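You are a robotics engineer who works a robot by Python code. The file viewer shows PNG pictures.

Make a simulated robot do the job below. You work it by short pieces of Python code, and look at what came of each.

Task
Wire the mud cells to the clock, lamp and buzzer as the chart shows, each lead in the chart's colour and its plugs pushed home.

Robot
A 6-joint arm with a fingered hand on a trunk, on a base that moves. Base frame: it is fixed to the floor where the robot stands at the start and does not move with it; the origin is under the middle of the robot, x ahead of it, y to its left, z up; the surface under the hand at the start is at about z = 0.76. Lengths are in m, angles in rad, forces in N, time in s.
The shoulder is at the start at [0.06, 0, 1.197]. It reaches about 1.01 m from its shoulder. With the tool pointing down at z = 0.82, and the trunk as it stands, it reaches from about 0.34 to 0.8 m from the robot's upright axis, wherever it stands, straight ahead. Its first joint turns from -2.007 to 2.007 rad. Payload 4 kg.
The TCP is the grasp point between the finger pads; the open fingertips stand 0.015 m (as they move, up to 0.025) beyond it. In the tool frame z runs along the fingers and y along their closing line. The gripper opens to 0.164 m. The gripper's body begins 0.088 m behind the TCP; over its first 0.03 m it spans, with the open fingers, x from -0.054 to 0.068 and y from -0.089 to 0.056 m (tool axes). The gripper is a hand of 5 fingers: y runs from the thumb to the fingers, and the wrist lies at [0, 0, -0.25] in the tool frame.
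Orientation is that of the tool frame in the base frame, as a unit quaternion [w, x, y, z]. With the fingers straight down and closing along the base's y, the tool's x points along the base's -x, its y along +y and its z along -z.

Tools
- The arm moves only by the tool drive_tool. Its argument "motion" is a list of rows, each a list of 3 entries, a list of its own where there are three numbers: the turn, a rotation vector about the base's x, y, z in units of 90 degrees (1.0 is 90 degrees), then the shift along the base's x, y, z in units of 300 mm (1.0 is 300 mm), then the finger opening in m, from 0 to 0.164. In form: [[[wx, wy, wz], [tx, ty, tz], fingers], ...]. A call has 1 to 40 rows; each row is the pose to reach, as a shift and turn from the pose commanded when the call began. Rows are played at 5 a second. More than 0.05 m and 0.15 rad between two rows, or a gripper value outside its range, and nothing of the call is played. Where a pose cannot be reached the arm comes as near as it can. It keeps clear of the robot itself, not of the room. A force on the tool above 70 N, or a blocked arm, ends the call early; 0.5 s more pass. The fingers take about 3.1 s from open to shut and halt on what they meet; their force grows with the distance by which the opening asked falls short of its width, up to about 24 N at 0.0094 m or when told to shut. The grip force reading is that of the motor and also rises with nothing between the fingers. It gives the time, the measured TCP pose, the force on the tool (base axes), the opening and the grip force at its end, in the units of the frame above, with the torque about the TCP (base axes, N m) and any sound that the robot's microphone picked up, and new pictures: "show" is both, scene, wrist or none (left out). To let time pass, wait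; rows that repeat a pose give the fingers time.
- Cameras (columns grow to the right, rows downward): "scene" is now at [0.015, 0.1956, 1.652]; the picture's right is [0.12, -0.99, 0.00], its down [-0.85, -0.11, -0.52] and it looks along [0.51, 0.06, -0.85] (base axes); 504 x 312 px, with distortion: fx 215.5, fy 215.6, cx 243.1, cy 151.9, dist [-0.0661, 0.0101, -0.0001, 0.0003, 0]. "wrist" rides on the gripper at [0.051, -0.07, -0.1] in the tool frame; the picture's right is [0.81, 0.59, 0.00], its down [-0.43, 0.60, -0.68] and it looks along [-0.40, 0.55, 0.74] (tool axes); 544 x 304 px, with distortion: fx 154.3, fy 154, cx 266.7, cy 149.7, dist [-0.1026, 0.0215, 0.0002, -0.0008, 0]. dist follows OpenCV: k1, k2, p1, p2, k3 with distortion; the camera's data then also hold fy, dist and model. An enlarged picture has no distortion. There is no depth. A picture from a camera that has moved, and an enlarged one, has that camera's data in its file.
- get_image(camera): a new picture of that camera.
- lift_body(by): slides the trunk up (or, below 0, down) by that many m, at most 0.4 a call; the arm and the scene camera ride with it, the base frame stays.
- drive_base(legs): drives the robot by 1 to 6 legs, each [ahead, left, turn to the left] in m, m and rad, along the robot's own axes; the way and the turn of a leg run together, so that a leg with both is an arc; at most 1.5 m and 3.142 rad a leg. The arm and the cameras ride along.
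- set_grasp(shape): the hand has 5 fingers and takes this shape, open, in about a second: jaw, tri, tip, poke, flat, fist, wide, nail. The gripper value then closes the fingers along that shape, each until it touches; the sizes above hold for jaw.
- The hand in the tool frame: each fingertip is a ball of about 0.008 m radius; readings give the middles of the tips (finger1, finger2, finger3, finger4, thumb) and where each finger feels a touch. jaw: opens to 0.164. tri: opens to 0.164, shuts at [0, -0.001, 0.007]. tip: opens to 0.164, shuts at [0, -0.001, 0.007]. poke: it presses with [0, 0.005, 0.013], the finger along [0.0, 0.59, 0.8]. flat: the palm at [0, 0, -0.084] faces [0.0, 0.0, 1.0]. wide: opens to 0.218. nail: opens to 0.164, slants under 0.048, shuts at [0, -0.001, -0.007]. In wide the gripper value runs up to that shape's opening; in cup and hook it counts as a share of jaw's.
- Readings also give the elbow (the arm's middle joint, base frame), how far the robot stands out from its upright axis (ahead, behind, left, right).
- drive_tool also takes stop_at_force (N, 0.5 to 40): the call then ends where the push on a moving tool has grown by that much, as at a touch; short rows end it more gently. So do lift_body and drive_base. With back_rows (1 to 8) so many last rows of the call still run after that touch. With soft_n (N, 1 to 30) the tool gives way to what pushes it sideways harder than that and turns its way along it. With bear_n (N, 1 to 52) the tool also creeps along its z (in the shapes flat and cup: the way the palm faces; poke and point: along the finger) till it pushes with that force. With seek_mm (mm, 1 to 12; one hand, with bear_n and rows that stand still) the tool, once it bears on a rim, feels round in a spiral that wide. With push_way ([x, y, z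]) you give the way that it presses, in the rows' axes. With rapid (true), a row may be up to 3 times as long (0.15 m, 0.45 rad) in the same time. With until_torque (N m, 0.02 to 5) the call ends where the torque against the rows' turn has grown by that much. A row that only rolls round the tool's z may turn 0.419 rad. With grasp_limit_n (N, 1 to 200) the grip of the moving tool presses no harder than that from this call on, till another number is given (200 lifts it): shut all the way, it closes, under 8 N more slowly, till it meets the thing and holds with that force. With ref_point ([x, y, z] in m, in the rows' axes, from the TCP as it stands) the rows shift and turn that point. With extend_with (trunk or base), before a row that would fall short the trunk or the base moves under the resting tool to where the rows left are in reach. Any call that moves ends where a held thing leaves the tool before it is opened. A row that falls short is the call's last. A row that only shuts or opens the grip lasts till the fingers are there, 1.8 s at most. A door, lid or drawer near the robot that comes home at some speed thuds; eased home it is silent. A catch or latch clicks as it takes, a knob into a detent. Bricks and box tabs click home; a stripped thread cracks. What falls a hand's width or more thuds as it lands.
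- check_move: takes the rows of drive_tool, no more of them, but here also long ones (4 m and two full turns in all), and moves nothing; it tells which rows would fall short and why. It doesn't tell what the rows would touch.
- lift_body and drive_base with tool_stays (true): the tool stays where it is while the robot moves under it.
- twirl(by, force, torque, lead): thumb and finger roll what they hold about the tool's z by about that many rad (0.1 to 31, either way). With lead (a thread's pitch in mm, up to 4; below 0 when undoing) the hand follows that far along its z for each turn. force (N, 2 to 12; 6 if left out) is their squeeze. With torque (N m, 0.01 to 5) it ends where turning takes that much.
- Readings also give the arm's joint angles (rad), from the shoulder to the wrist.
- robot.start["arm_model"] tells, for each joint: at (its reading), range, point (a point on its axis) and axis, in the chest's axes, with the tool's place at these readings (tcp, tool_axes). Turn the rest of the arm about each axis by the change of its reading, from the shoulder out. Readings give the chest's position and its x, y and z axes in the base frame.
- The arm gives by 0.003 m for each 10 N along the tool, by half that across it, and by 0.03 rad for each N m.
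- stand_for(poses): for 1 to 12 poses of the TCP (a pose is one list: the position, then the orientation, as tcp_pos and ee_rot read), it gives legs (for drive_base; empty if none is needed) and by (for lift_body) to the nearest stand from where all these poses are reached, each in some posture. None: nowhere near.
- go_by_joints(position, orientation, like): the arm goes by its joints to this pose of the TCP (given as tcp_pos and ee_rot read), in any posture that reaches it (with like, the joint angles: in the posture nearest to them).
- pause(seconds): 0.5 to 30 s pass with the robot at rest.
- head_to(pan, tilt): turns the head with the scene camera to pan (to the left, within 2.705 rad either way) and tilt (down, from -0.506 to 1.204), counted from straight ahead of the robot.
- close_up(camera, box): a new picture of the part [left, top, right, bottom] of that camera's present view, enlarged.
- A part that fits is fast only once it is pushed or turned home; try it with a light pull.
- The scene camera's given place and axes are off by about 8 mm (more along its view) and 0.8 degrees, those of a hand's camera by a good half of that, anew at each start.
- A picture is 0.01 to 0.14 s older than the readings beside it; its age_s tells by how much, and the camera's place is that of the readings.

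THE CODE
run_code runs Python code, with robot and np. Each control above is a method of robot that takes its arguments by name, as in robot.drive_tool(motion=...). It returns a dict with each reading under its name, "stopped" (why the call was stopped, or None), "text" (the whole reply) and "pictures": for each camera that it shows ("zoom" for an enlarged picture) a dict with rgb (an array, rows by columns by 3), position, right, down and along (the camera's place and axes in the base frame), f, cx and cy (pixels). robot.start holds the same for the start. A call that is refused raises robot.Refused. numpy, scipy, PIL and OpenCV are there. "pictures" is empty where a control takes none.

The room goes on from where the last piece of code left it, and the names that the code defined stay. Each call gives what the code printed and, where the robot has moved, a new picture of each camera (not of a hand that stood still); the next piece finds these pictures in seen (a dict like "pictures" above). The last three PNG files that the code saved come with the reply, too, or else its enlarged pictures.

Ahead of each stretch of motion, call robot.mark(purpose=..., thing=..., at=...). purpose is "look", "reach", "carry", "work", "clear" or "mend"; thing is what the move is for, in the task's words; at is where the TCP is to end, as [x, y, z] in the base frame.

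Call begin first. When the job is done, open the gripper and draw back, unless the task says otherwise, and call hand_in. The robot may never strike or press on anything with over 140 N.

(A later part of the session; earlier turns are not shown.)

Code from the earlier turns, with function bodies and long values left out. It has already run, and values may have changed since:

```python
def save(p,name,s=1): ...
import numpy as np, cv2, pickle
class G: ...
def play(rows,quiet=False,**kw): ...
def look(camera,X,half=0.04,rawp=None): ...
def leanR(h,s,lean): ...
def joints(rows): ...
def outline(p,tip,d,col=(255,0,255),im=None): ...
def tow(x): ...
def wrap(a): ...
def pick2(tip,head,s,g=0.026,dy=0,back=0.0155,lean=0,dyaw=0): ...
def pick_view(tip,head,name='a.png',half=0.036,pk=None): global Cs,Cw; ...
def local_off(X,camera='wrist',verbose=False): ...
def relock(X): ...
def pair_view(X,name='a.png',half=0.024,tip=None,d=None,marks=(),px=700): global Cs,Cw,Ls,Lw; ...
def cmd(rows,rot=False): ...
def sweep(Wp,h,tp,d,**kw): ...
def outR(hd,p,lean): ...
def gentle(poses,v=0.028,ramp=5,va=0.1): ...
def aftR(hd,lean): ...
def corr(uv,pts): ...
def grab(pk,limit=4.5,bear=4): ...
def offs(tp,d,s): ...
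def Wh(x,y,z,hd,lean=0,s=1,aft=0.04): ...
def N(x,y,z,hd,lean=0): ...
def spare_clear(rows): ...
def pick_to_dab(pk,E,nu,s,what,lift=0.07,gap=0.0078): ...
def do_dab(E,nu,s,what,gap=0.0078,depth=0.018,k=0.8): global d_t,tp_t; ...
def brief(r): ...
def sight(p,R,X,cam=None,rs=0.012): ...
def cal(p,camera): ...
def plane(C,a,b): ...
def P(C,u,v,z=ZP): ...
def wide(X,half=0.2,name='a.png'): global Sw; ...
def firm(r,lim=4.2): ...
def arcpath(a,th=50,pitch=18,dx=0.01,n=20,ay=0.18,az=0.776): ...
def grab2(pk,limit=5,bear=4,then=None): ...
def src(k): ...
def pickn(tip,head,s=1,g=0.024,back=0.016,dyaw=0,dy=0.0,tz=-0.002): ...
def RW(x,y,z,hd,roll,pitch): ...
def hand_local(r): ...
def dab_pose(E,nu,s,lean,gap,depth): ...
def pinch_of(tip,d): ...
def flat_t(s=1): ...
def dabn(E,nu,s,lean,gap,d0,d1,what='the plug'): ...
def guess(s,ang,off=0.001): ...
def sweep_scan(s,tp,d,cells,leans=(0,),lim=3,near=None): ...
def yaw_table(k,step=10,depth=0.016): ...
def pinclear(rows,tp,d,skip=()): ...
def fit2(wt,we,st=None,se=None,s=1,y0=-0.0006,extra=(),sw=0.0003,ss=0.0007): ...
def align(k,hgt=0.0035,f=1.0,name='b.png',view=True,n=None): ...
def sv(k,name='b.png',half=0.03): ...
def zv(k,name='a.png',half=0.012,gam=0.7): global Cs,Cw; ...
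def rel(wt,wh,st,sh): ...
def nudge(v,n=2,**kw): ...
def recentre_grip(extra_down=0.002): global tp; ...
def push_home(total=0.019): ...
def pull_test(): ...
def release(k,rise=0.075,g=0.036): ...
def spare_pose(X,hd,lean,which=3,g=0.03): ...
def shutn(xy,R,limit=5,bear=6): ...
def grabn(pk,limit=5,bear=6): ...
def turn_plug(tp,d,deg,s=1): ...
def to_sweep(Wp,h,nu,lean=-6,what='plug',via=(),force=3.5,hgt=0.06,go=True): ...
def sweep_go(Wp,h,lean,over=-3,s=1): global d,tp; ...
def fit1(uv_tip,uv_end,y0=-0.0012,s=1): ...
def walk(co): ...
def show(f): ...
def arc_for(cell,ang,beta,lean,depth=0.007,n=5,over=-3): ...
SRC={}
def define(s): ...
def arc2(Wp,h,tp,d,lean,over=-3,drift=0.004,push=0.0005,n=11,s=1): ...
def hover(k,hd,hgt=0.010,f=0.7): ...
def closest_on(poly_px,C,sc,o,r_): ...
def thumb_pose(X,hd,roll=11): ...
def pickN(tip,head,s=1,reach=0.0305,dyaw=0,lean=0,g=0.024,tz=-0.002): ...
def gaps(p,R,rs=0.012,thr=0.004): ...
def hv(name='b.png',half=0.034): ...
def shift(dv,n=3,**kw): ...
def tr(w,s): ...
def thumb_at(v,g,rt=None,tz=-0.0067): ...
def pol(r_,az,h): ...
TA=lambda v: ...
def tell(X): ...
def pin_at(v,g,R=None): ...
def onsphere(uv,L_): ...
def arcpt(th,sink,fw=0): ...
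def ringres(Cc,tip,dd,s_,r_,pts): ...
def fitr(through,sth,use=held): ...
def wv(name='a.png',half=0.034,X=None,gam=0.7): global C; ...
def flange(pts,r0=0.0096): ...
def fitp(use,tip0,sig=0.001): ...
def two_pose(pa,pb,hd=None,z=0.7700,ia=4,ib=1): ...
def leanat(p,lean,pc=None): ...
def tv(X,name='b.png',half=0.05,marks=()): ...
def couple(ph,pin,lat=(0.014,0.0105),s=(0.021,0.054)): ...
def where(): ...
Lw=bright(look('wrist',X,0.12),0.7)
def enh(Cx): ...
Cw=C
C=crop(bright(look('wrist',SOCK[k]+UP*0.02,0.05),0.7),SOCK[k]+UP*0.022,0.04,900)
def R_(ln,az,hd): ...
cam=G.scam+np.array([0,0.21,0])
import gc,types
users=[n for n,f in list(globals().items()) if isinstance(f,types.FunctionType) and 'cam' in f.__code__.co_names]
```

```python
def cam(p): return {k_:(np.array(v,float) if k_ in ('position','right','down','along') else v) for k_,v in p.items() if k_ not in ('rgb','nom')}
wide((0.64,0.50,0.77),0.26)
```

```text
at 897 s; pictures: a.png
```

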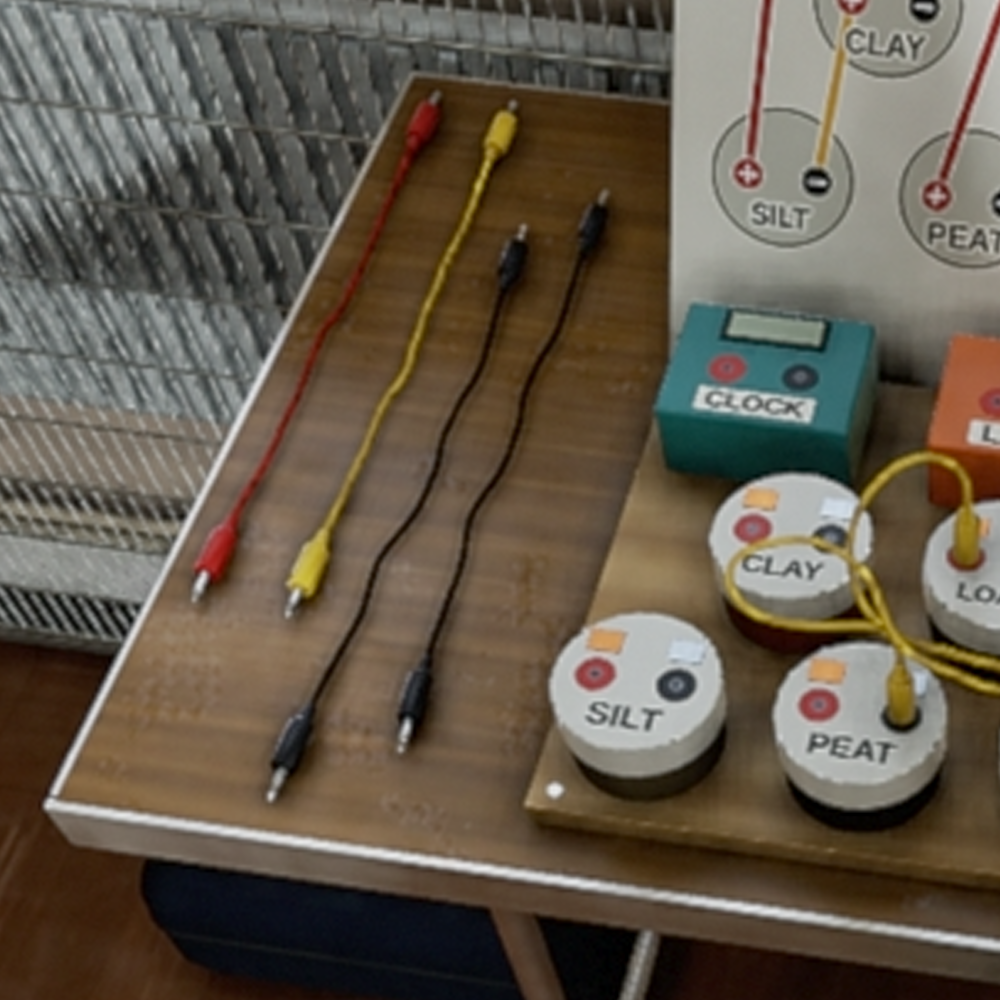

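```python
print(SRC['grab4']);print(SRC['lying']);show(pickN)
k='OCHRE-'
Tt=np.array([0.5170,-0.1586,0.7665]);Th=197.5
r=approach(Tt,Th,[((0.60,-0.09,1.0),110),((0.565,-0.135,0.92),165)],'yellow lead',s=1,reach=0.033,g=0.022,h=0.017)
```

```text
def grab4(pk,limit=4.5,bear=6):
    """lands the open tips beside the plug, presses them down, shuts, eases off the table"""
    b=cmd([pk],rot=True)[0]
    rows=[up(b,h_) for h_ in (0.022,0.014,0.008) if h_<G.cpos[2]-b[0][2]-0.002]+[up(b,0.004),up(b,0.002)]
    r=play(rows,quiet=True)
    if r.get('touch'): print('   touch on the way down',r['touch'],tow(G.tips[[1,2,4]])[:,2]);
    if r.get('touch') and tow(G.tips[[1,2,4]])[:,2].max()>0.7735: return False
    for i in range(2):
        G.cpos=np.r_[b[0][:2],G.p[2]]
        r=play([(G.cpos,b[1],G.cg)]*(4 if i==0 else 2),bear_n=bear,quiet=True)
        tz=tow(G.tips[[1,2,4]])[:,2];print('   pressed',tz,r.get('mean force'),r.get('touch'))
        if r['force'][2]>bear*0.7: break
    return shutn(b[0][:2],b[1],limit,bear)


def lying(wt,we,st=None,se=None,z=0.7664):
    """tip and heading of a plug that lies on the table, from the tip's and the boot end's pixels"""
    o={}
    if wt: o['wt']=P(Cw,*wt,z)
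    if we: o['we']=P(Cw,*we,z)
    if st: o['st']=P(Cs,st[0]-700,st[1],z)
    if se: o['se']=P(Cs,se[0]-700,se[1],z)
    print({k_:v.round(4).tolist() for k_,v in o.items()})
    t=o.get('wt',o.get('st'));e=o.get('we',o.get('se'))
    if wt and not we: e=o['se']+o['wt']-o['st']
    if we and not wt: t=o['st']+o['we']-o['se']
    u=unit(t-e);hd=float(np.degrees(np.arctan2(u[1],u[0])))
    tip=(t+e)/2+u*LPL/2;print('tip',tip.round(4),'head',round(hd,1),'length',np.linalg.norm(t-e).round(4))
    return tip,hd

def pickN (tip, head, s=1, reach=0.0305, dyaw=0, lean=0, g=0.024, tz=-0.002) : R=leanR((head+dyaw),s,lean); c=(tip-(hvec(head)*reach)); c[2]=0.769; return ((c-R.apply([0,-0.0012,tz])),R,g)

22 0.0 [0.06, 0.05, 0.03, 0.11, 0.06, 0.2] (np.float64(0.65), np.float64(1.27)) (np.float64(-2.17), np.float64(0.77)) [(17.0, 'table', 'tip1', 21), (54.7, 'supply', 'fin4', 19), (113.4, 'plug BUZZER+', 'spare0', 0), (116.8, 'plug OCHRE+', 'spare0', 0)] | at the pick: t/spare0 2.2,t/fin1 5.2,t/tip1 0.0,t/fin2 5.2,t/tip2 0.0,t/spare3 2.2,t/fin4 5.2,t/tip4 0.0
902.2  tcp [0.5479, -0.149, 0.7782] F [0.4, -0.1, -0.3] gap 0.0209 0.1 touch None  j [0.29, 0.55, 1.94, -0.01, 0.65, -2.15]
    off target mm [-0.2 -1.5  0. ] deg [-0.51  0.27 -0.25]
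at 902 s; pictures: scene, wrist, b.png
```

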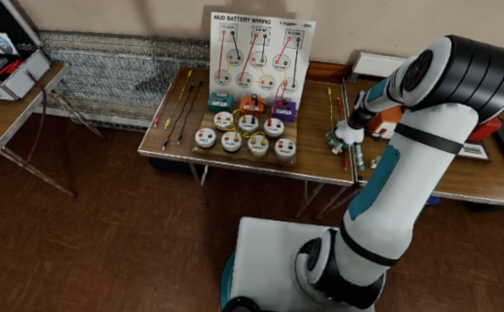

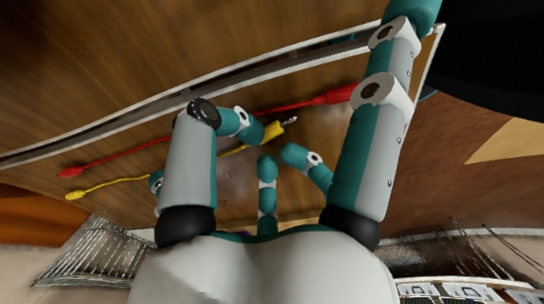

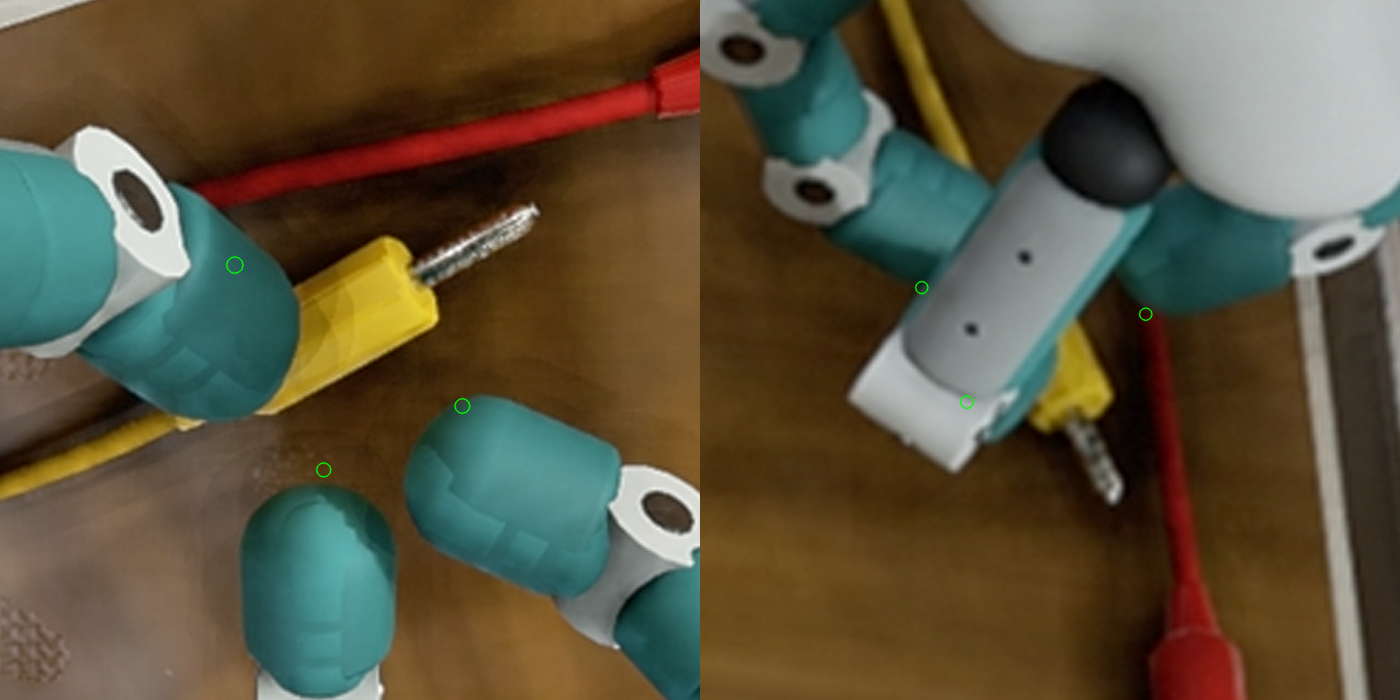

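```python
Tt,Th=lying((537,208),(172,421))
cr=np.array([P(Cw,*p,0.7625) for p in [(205,194),(350,165),(500,132),(640,97)]]);print(cr)
pk=pickN(Tt,Th,s=1,reach=0.033,g=G.cg,tz=G.tz)
yv=pk[1].apply([0,1,0]);th=pk[0]+pk[1].apply(G.tips[4]);print(G.tips[[1,2,4]])
print('thumb',th,'from axis',(th-Tt)@yv,'from cord',th[1]-np.interp(th[0],cr[::-1,0],cr[::-1,1]),[((pk[0]+pk[1].apply(t))-Tt)@yv for t in G.tips[[1,2]]])
```

```text
{'wt': [0.5168, -0.1622, 0.7664], 'we': [0.5704, -0.1462, 0.7664]}
tip [ 0.5171 -0.1621  0.7664] head -163.4 length 0.056
[[ 0.554  -0.1747  0.7625]
 [ 0.5364 -0.1726  0.7625]
 [ 0.5188 -0.171   0.7625]
 [ 0.5029 -0.17    0.7625]]
[[ 0.011   0.0169 -0.0066]
 [-0.0109  0.0153 -0.0082]
 [ 0.0002 -0.0184 -0.0069]]
thumb [ 0.5535 -0.1692  0.7681] from axis -0.017200000000000024 from cord 0.005375055264366435 [np.float64(0.01809999999999995), np.float64(0.016499999999999963)]
at 902 s; pictures: none, as the robot has not moved
```

```python
pk=pickN(Tt,Th,s=1,reach=0.032,g=G.cg,tz=G.tz);pk=(pk[0]+yv*0.002,pk[1],pk[2])
good=grab4(pk,limit=5,bear=4.5);print(good)
d=np.array([1.,0,0]);tp=np.array([0.033,-0.0014,-0.005]);wv()
```

```text
pressed [0.7673 0.769  0.7686] [0.41, -0.5, 1.91] [None, [0.0108, 0.0163, 0.0009], None, None, None]
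   shut 905.9 gap 0.0105 4.9 z [0.7674 0.7685 0.7689 0.7673 0.7685] [[0.1076, -0.0344, 0.0017], [0.0063, 0.0053, -0.0079], [-0.0059, 0.0049, -0.0077], [-0.1075, -0.0341, 0.0013], [-0.0004, -0.0076, -0.0081]] [0.04, -0.85, 4.63]
   eased 907.1 gap 0.0102 force 5.0 [[0.0072, 0.005, -0.0069], [-0.0061, 0.0052, -0.0075], [0.0, -0.0079, -0.0072]] GOOD
True
at 907 s; pictures: scene, wrist, a.png
```

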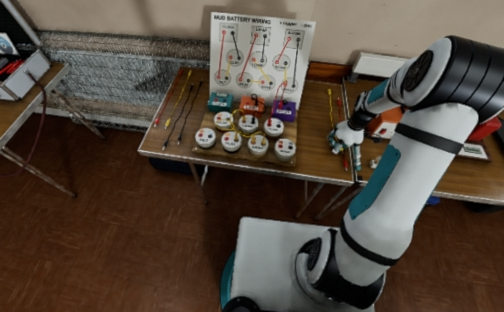

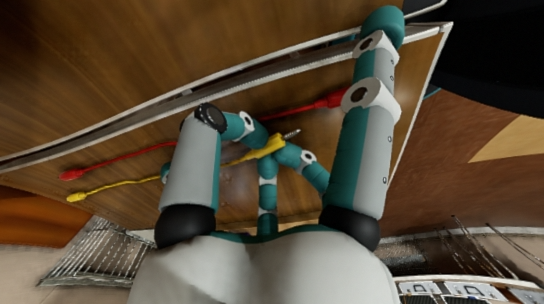

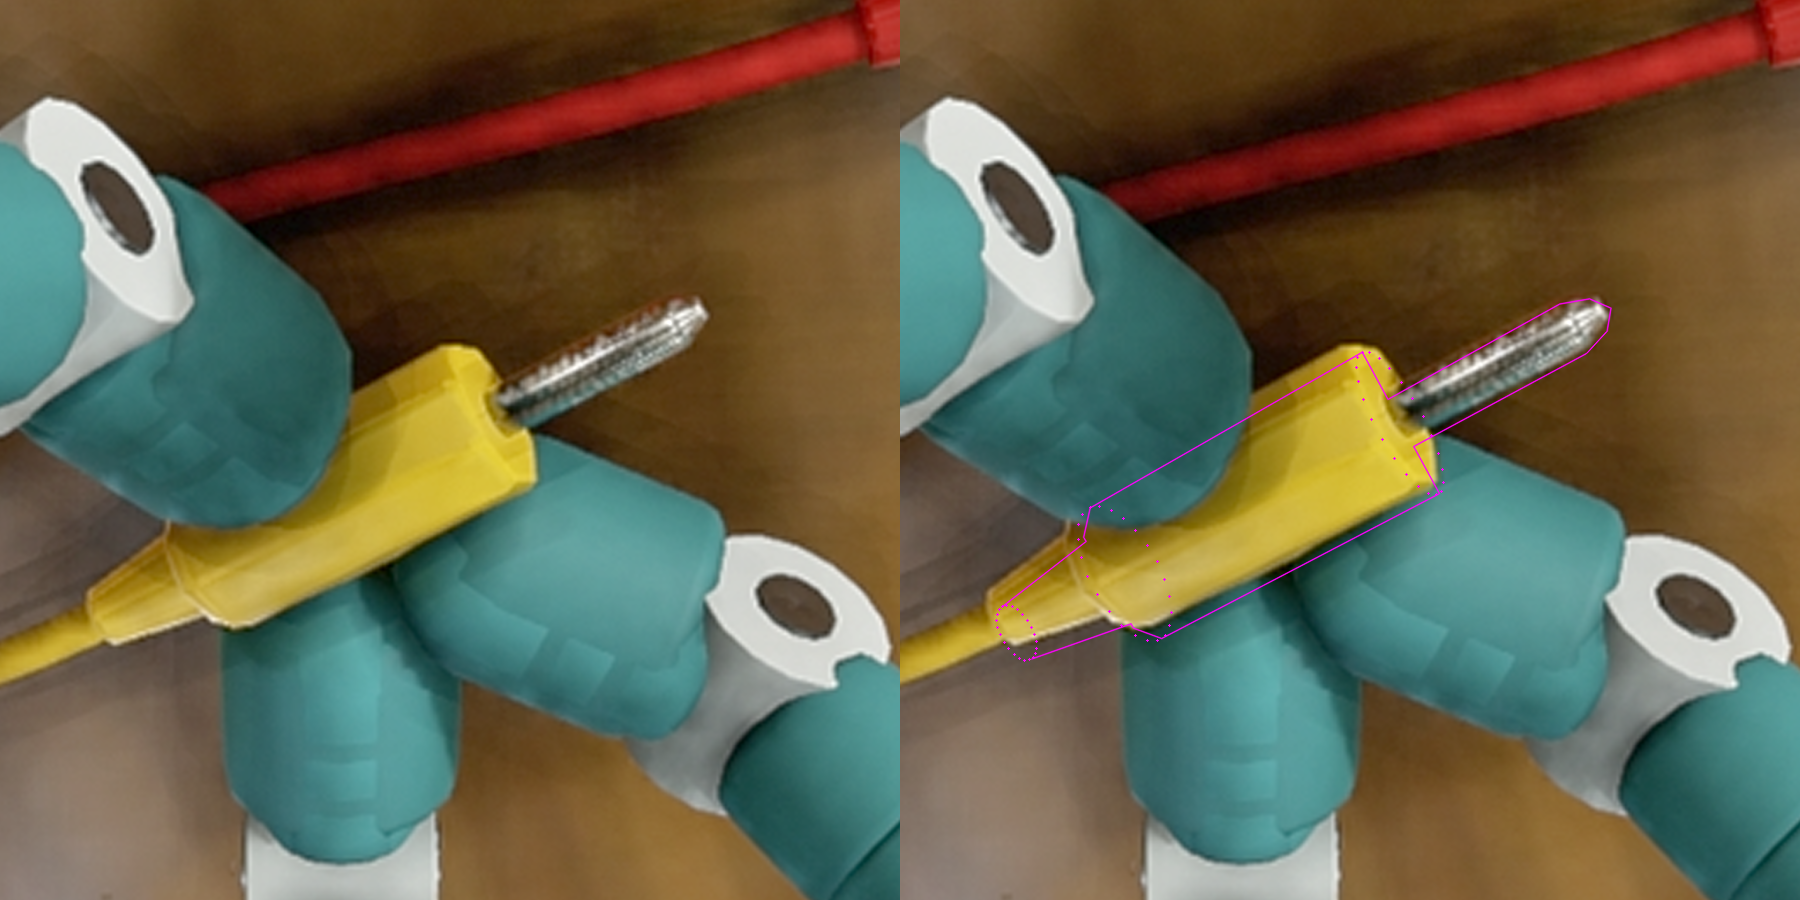

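```python
tp=np.array([0.0322,-0.0018,-0.005])
r=to_rim('CHALK',159,[((0.475,-0.10,0.82),185,4),((0.435,0.0,0.865),174,10)],'yellow plug',lean=20,dH=11,A=0.0205,ang=45)
```

```text
15 0.0 [0.09, 0.07, 0.09, 0.2, 0.05, 0.3] (np.float64(0.22), np.float64(0.66)) (np.float64(-2.17), np.float64(-0.05)) [(7.5, 'CHALK', 'tip2', 13), (25.8, 'plug SAND-', 'fin2', 13), (27.3, 'table', 'spare0', 0), (27.6, 'SAND', 'fin2', 13)] (23.6, 'CHALK', 13) | dab: CHALK/fin2 0.2,CHALK/tip2 -0.8,CHALK/spare3 2.5,CHALK/tip4 2.9
910.5  tcp [0.437, 0.0971, 0.8159] F [-0.4, -0.4, -0.1] gap 0.0102 4.1 touch [None, [0.0055, 0.0045, -0.0082], [-0.0065, 0.0055, -0.0077], None, [0.0003, -0.0086, -0.0071]]  j [-0.4, 0.12, 2.54, -0.77, 0.28, -0.26]
    off target mm [ 1.  -0.8  0.4] deg [-0.32  0.59 -0.44]
at 910 s; pictures: scene, wrist, b.png
```

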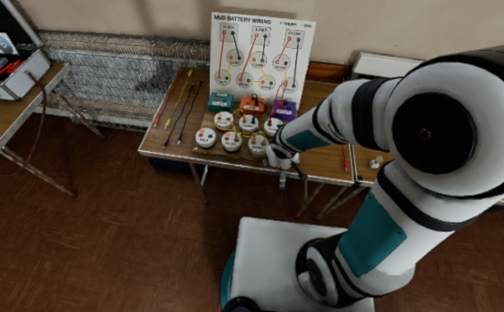

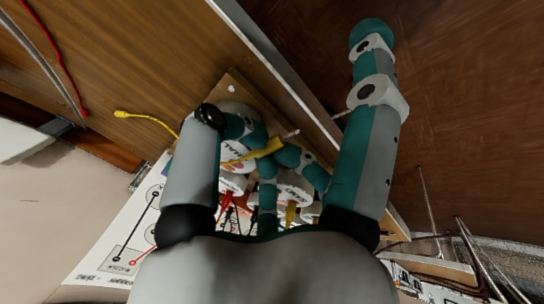

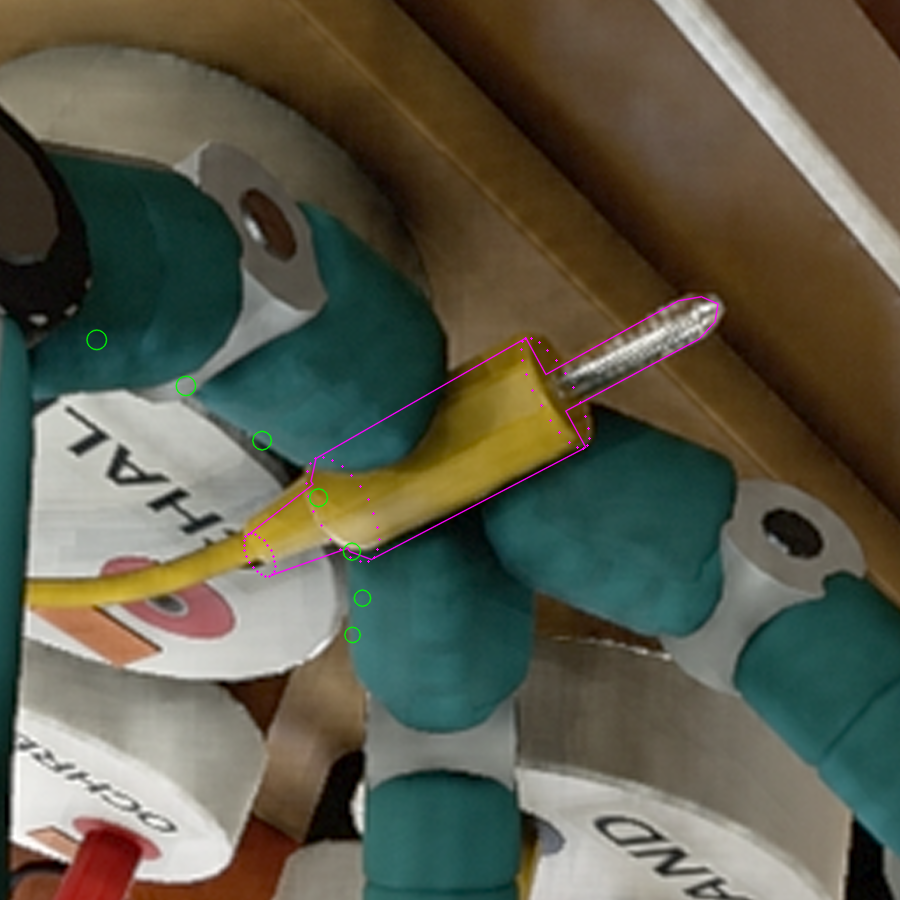

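```python
define('''
def dab_now(A=0.0205,inward=0.0,ang=None,limit=4.0,dz=0.0):
    D=G.dab;nu=D['nu'];E=rim_edge(D['cell'],nu)+G.ow-inward*hvec(nu)+UP*dz
    DP=dab3(D['cell'],nu,D['lean'],ang=ang or D['ang'],A=A,dH=D['dH'],E=E);G.spare='in';print('   ',gaps(*DP[-1][:2]));G.spare='now'
    robot.mark(purpose='work',thing='tilt the plug on the rim of '+D['cell'],at=[float(v) for v in DP[-1][0]])
    r=play(cmd(DP,rot=True),stop_at_force=6,grasp_limit_n=limit)
    global C
    X=tow(np.array([0,0,-0.006]));C=crop(bright(look('wrist',X,0.05),0.7),X,0.045,900);save(C['rgb'],'b.png');return r
''')
r=dab_now(A=0.0205,inward=0.0025,dz=0.0015);print(G.tips[[1,2,4]])
```

```text
CHALK/fin2 -1.4,CHALK/tip2 -2.8,CHALK/tip4 0.5
912.8  tcp [0.4447, 0.0976, 0.7959] F [-0.7, 0.7, 0.2] gap 0.01 2.5 touch [None, [0.0052, 0.0052, -0.0044], [-0.0043, 0.0066, -0.0097], None, [0.0008, -0.0078, -0.0073]]  j [-0.38, 0.19, 2.52, -0.97, 0.22, -0.08]
    off target mm [-0.6  0.5 -0.1] deg [-0.07  0.68 -0.42]
[[ 0.0069  0.0107 -0.0076]
 [-0.0067  0.0101 -0.0081]
 [ 0.0005 -0.0137 -0.0088]]
at 913 s; pictures: scene, wrist, b.png
```

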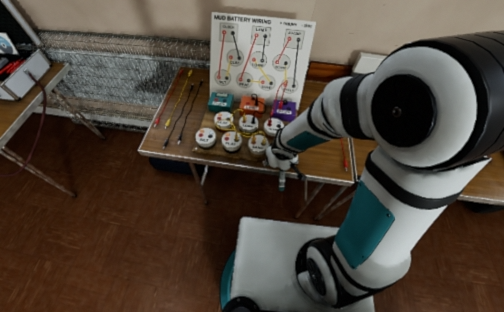

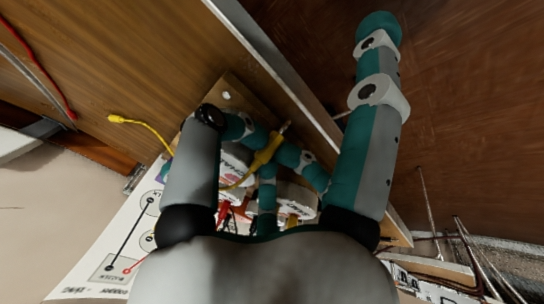

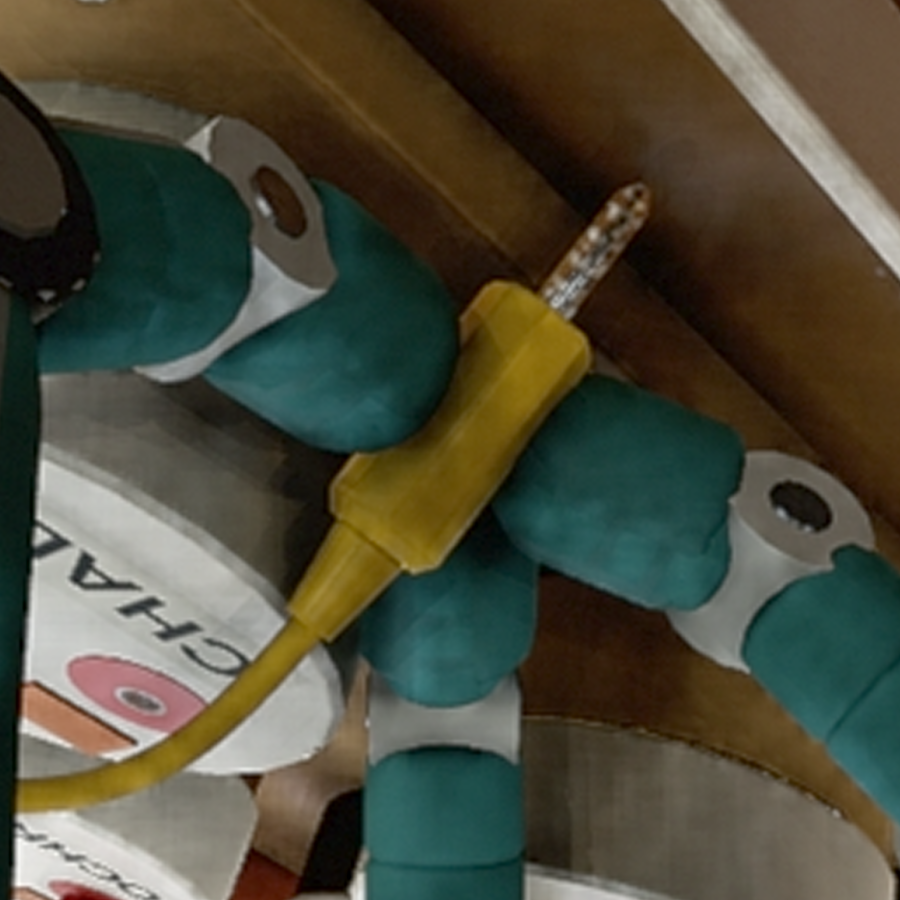

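```python
Cw=C
tp,d=fitw((643,184),(308,628))
save(outline(C,tow(tp),G.R.apply(d)),'b.png')
define('''
def pose_scan(lns,hds):
    G.spare='now'
    for ln in lns:
        o=[]
        for hd in hds:
            p=hole_pose(k,hd,ln,h=-0.002);w=p[1].apply(d);u=unit(w*[1,1,0]);th=np.arcsin(-w[2])
            p2=(p[0]+u*0.031*np.cos(th)+UP*(0.031*(1-np.sin(th))-0.004),p[1],0)
            c=handclear([p],0.012);c2=handclear([p2],0.012)
            o.append('%d(h%d): %.0f %s/%s, up %.0f %s/%s, see %d'%(hd,headof(p[1]),c[0],c[1].replace('plug ','p'),c[2],c2[0],c2[1].replace('plug ','p'),c2[2],sight(p[0]+UP*0.006,p[1],SOCK[k]+UP*0.003)[0]))
        print('lean',ln,'slant %.0f'%np.degrees(th),' | '.join(o))
''')
pose_scan((16,20),(90,94,98,102))
```

```text
tip [ 0.0264 -0.0025  0.0154] len 0.0565 down 41.0 side -1.6 pinch [-0.0005 -0.0015 -0.008 ] to tip 0.0357 offs 0.6
lean 16 slant 57 90(h86): 9 LOAM/spare0, up -4 LOAM/spare0, see 4 | 94(h90): 13 OCHRE/spare0, up 1 LOAM/spare0, see 7 | 98(h94): 10 SAND/spare0, up 7 LOAM/spare0, see 11 | 102(h98): 6 SAND/spare0, up 3 SAND/spare0, see 14
lean 20 slant 61 90(h86): 8 LOAM/spare0, up -4 LOAM/spare0, see 0 | 94(h90): 12 LOAM/spare0, up 1 LOAM/spare0, see 3 | 98(h94): 11 SAND/spare0, up 7 LOAM/spare0, see 6 | 102(h98): 7 SAND/spare0, up 3 SAND/spare0, see 9
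at 913 s; pictures: b.png
```

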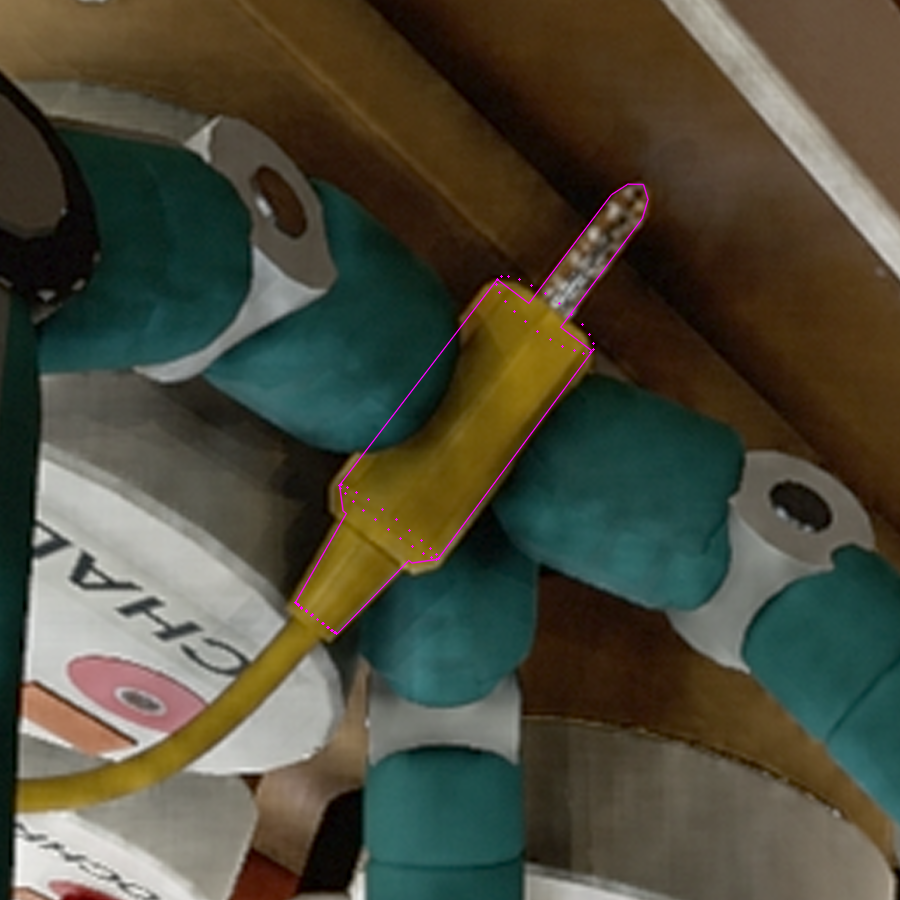

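```python
define('''
def fitw2(tip_px,end_px):
    """as fitw, then scaled about the camera so that the plug has its true length"""
    global Cw
    keep=Cw;Cw=C
    try:
        a,dd=fit1(tip_px,end_px,-0.0012,s=G.s);o,r1=ray(C,*tip_px);_,r2=ray(C,*end_px);o=totool(o);r2=G.R.inv().apply(r2)
        X,_=tri([(o,r2),(a,dd)]);f=0.0553/np.linalg.norm(X-a);a=o+(a-o)*f;print('   scaled',round(f,3),a.round(4))
    finally: Cw=keep
    save(outline(C,tow(a),G.R.apply(dd)),'b.png');return a,dd
''')
tp,d=fitw2((643,184),(308,628))
via=[((0.485,0.07,0.885),165,10),((0.555,0.05,0.905),128,4),((0.585,0.068,0.895),102,6)]
r=to_hole(99,20,via,'yellow plug to OCHRE−',h=0.005)
```

```text
tip [ 0.0264 -0.0025  0.0154] len 0.0565 down 41.0 side -1.6 pinch [-0.0005 -0.0015 -0.008 ] to tip 0.0357 offs 0.6
   scaled 0.979 [ 0.027  -0.004   0.0128]
20 0.0 [0.06, 0.06, 0.09, 0.22, 0.11, 0.24] (np.float64(0.22), np.float64(0.99)) (np.float64(-0.9), np.float64(0.5)) [(11.1, 'OCHRE', 'spare0', 16), (11.6, 'SAND', 'spare0', 16), (18.4, 'LOAM', 'spare0', 16), (22.7, 'plug OCHRE+', 'spare0', 16)] (24.5, 'CHALK', 0) | end:  [0.5926 0.0892 0.8473] sight (8, 'fin4')
917.2  tcp [0.5921, 0.0884, 0.8474] F [0.6, -0.3, 1.6] gap 0.01 2.8 touch [None, [0.0051, 0.0052, -0.0066], [-0.0029, 0.0074, -0.0093], None, [0.001, -0.0078, -0.008]]  j [-0.33, 0.54, 1.77, -0.41, 0.96, 0.5]
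    off target mm [-0.5 -0.8  0.1] deg [ 0.25  0.43 -0.43]
at 918 s; pictures: scene, wrist, b.png, a.png
```

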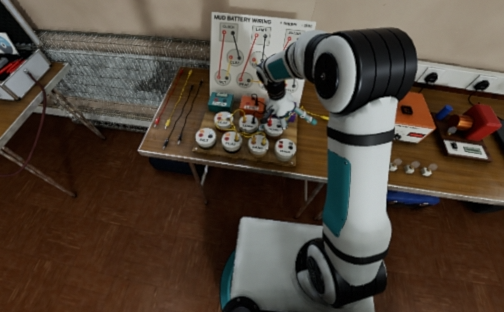

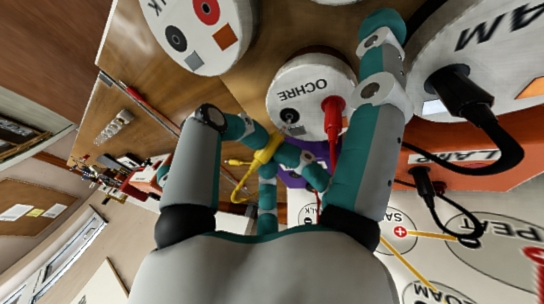

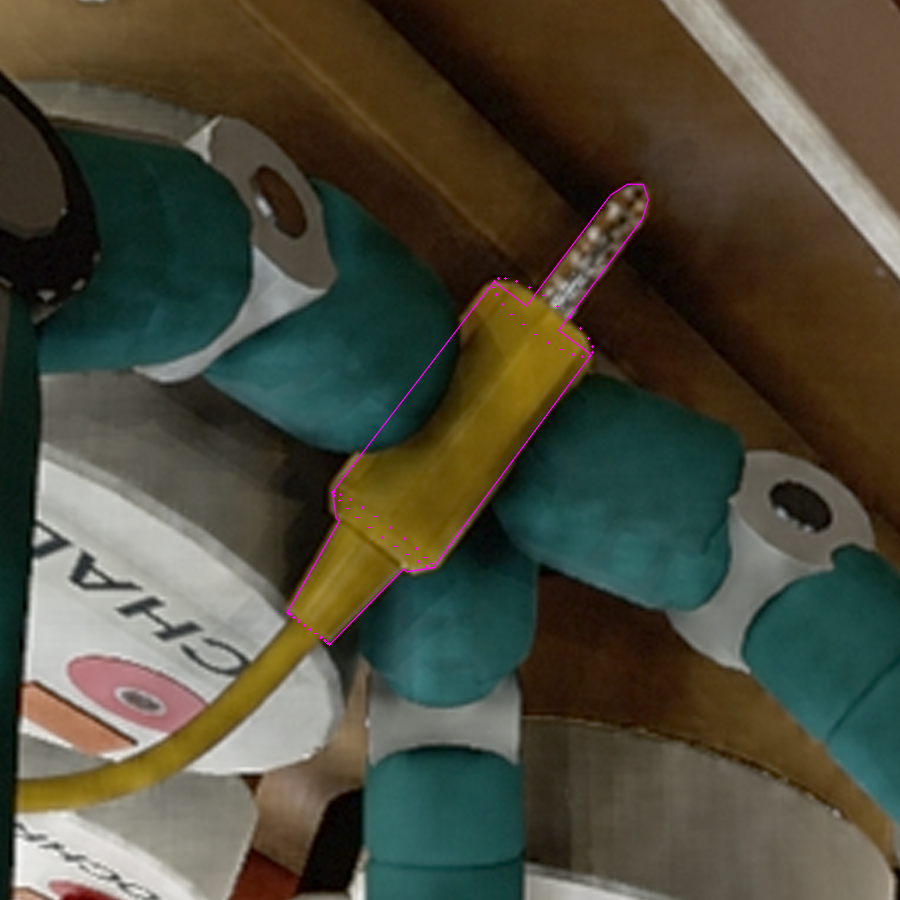

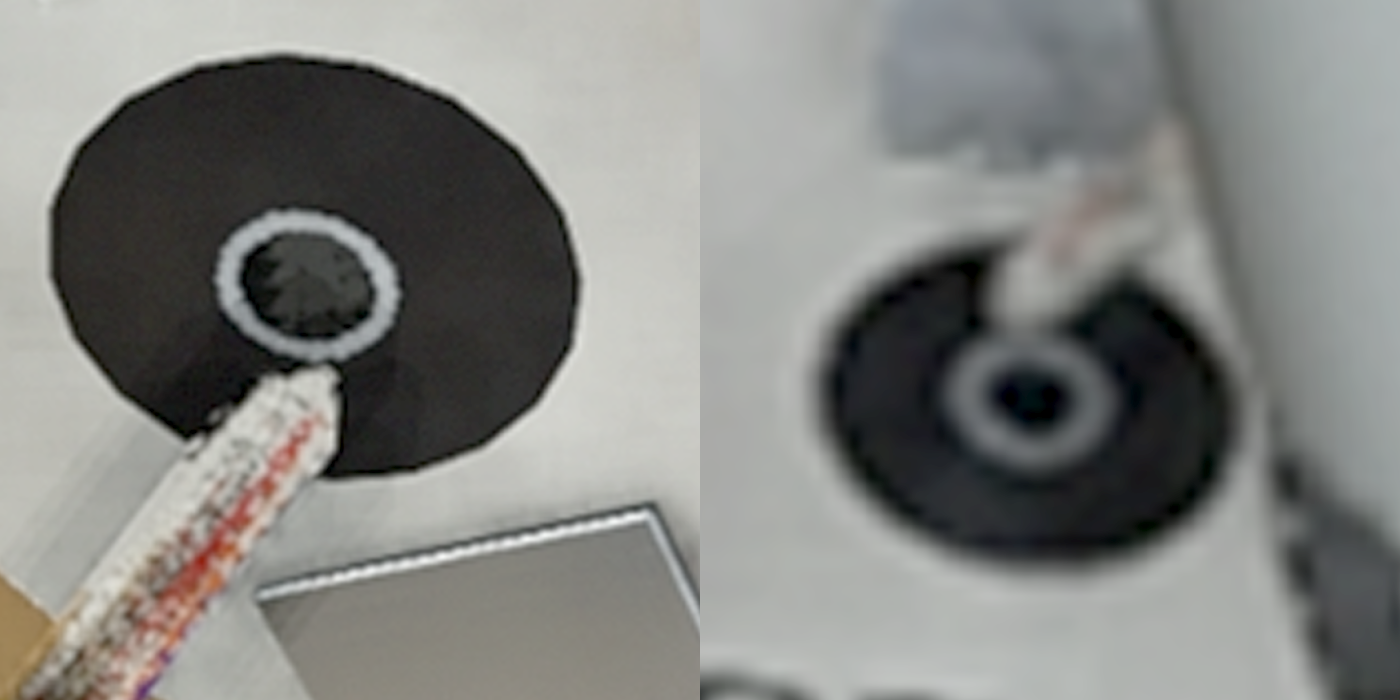

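```python
et=rel((326,362),(308,285),(1000,325),(1030,398))
e=rel((304,393),(308,285),(1024,298),(1030,398))
Hw=P(Cw,308,285,0.821);print((tow(tp)-Hw)*1000,(tow(tp-d*0.0013)-Hw)*1000)
wide((0.62,0.12,0.90),0.13)
```

```text
tip - hole mm [-0.42  2.03  5.24] miss 0.05 model [-0.5 -0.7  5.2]
tip - hole mm [0.   1.25 6.38] miss 0.15 model [-0.5 -0.7  5.2]
[-0.2305  1.6646  5.2508] [-0.1278  1.0351  6.3836]
at 920 s; pictures: a.png
```

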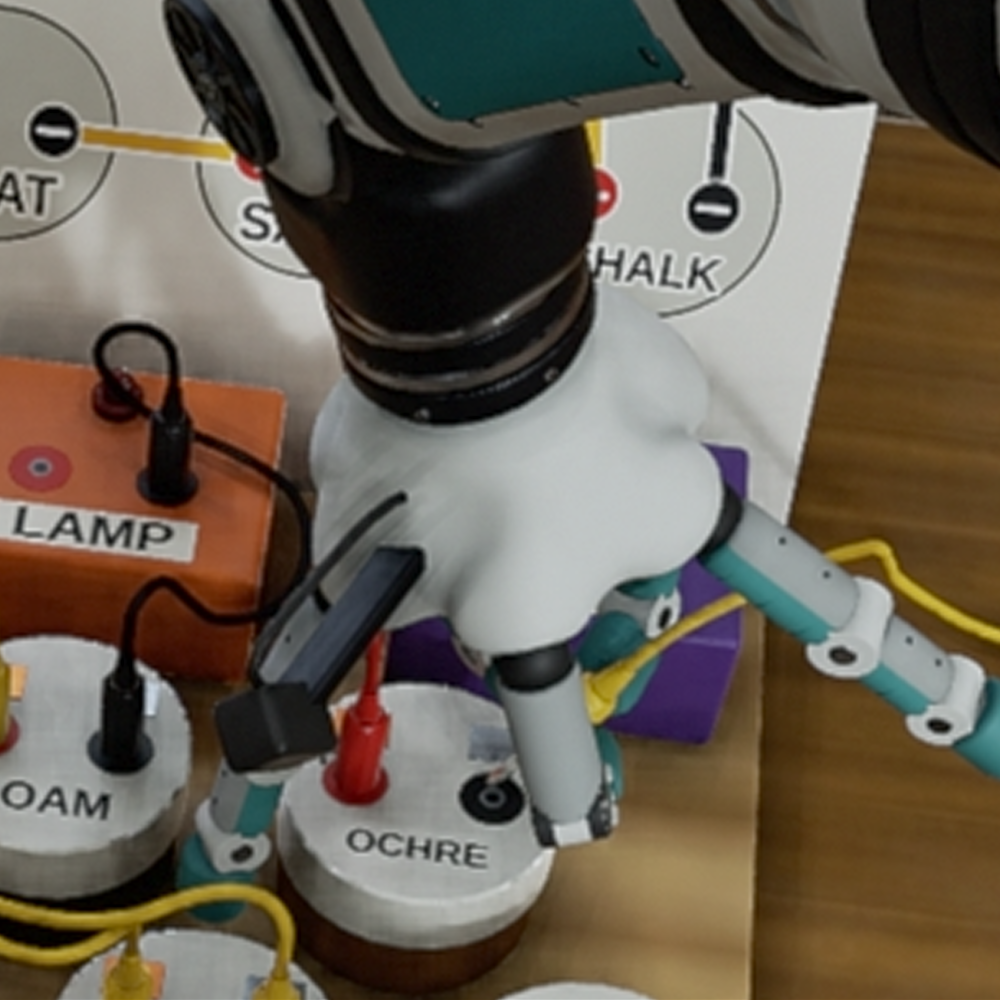

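```python
e=np.array([-0.06,1.15,6.38])*1e-3
ent,_=pivot_rows(e,push=0.0)
robot.mark(purpose='carry',thing='yellow plug into OCHRE−',at=[float(v) for v in ent[-1][0]])
r=play(ent+[ent[-1]],stop_at_force=3);print(r.get('mean force'))
zv(k,'a.png')
```

```text
921.7  tcp [0.5923, 0.0895, 0.8391] F [1.4, 0.0, 0.5] gap 0.01 3.3 touch [None, [0.0042, 0.0063, -0.0067], [-0.0033, 0.0067, -0.0103], None, [0.0015, -0.0079, -0.0086]]  j [-0.33, 0.55, 1.77, -0.41, 0.95, 0.51]
    off target mm [-0.2  0.6 -0.3] deg [ 0.42  0.28 -0.4 ]
[0.47, -0.09, 0.35]
at 922 s; pictures: scene, wrist, a.png
```

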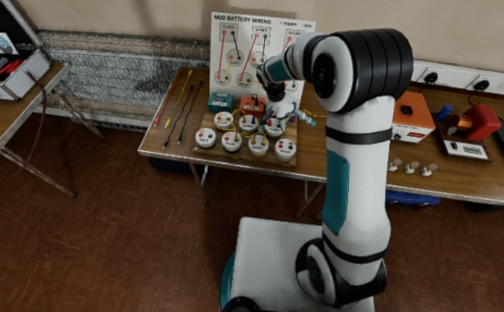

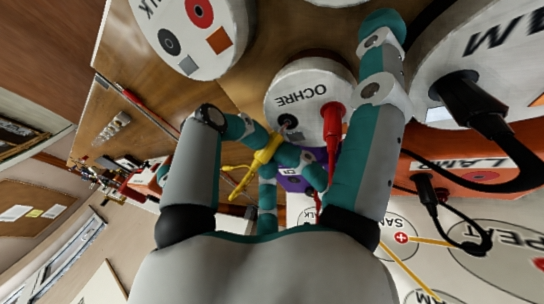

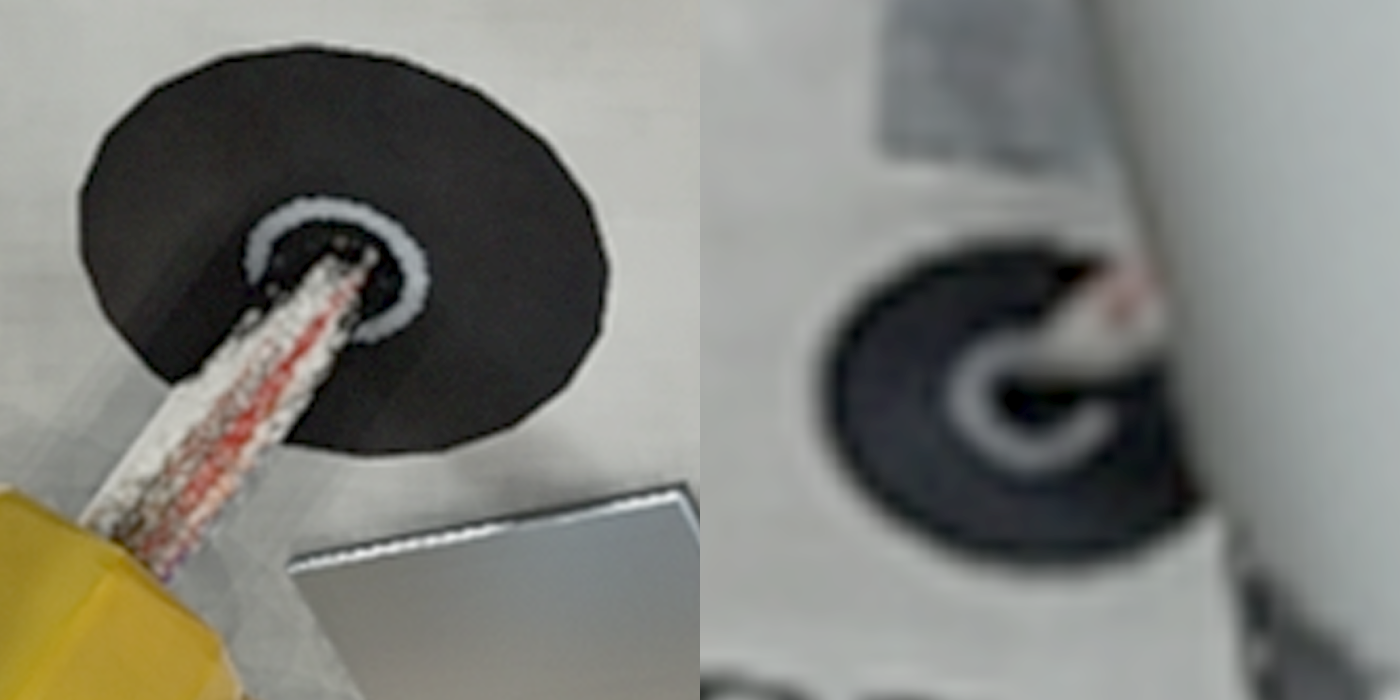

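```python
define('''
def stand(th1=81,z1=-0.0046,dg=0.0008):
    global gq
    gq=round(G.r['finger_gap']-dg,4);rows=arc_const(th1,z1=z1,g=gq);G.spare='out';print('   ',gq,worst(rows,rs=0.012)[:3]);G.spare='now'
    a=cur();robot.mark(purpose='work',thing='stand the plug up in '+k.replace('-','−'),at=[float(v) for v in rows[-1][0]])
    r=play([(a[0]-UP*0.0004,a[1],gq)]+rows+[rows[-1]]*2,stop_at_force=5,grasp_limit_n=4.5);print('   ',r.get('mean force'),G.tips[[1,2,4]].round(4).tolist())
    pair_view(SOCK[k]+UP*0.02,'b.png',half=0.035);pv();return r
''')
r=stand()
```

```text
0.0092 [(5.4, 'SAND', 'spare0', 0), (6.2, 'LOAM', 'spare0', 4), (14.8, 'OCHRE', 'tip1', 0)]
923.5  tcp [0.5897, 0.1007, 0.8397] F [-0.9, -0.3, 0.7] gap 0.0094 0.0 touch [None, [0.0067, 0.0049, -0.0039], None, None, [0.0024, -0.0064, -0.0082]]  j [-0.35, 0.56, 1.77, -0.4, 0.96, 0.52]
    off target mm [-1.   0.4 -0.5] deg [ 0.42  0.28 -0.4 ]
    [-0.06, -0.07, -0.15] [[0.0081, 0.0108, -0.007], [-0.007, 0.0101, -0.007], [0.0, -0.0127, -0.0069]]
at 924 s; pictures: scene, wrist, b.png, a.png
```

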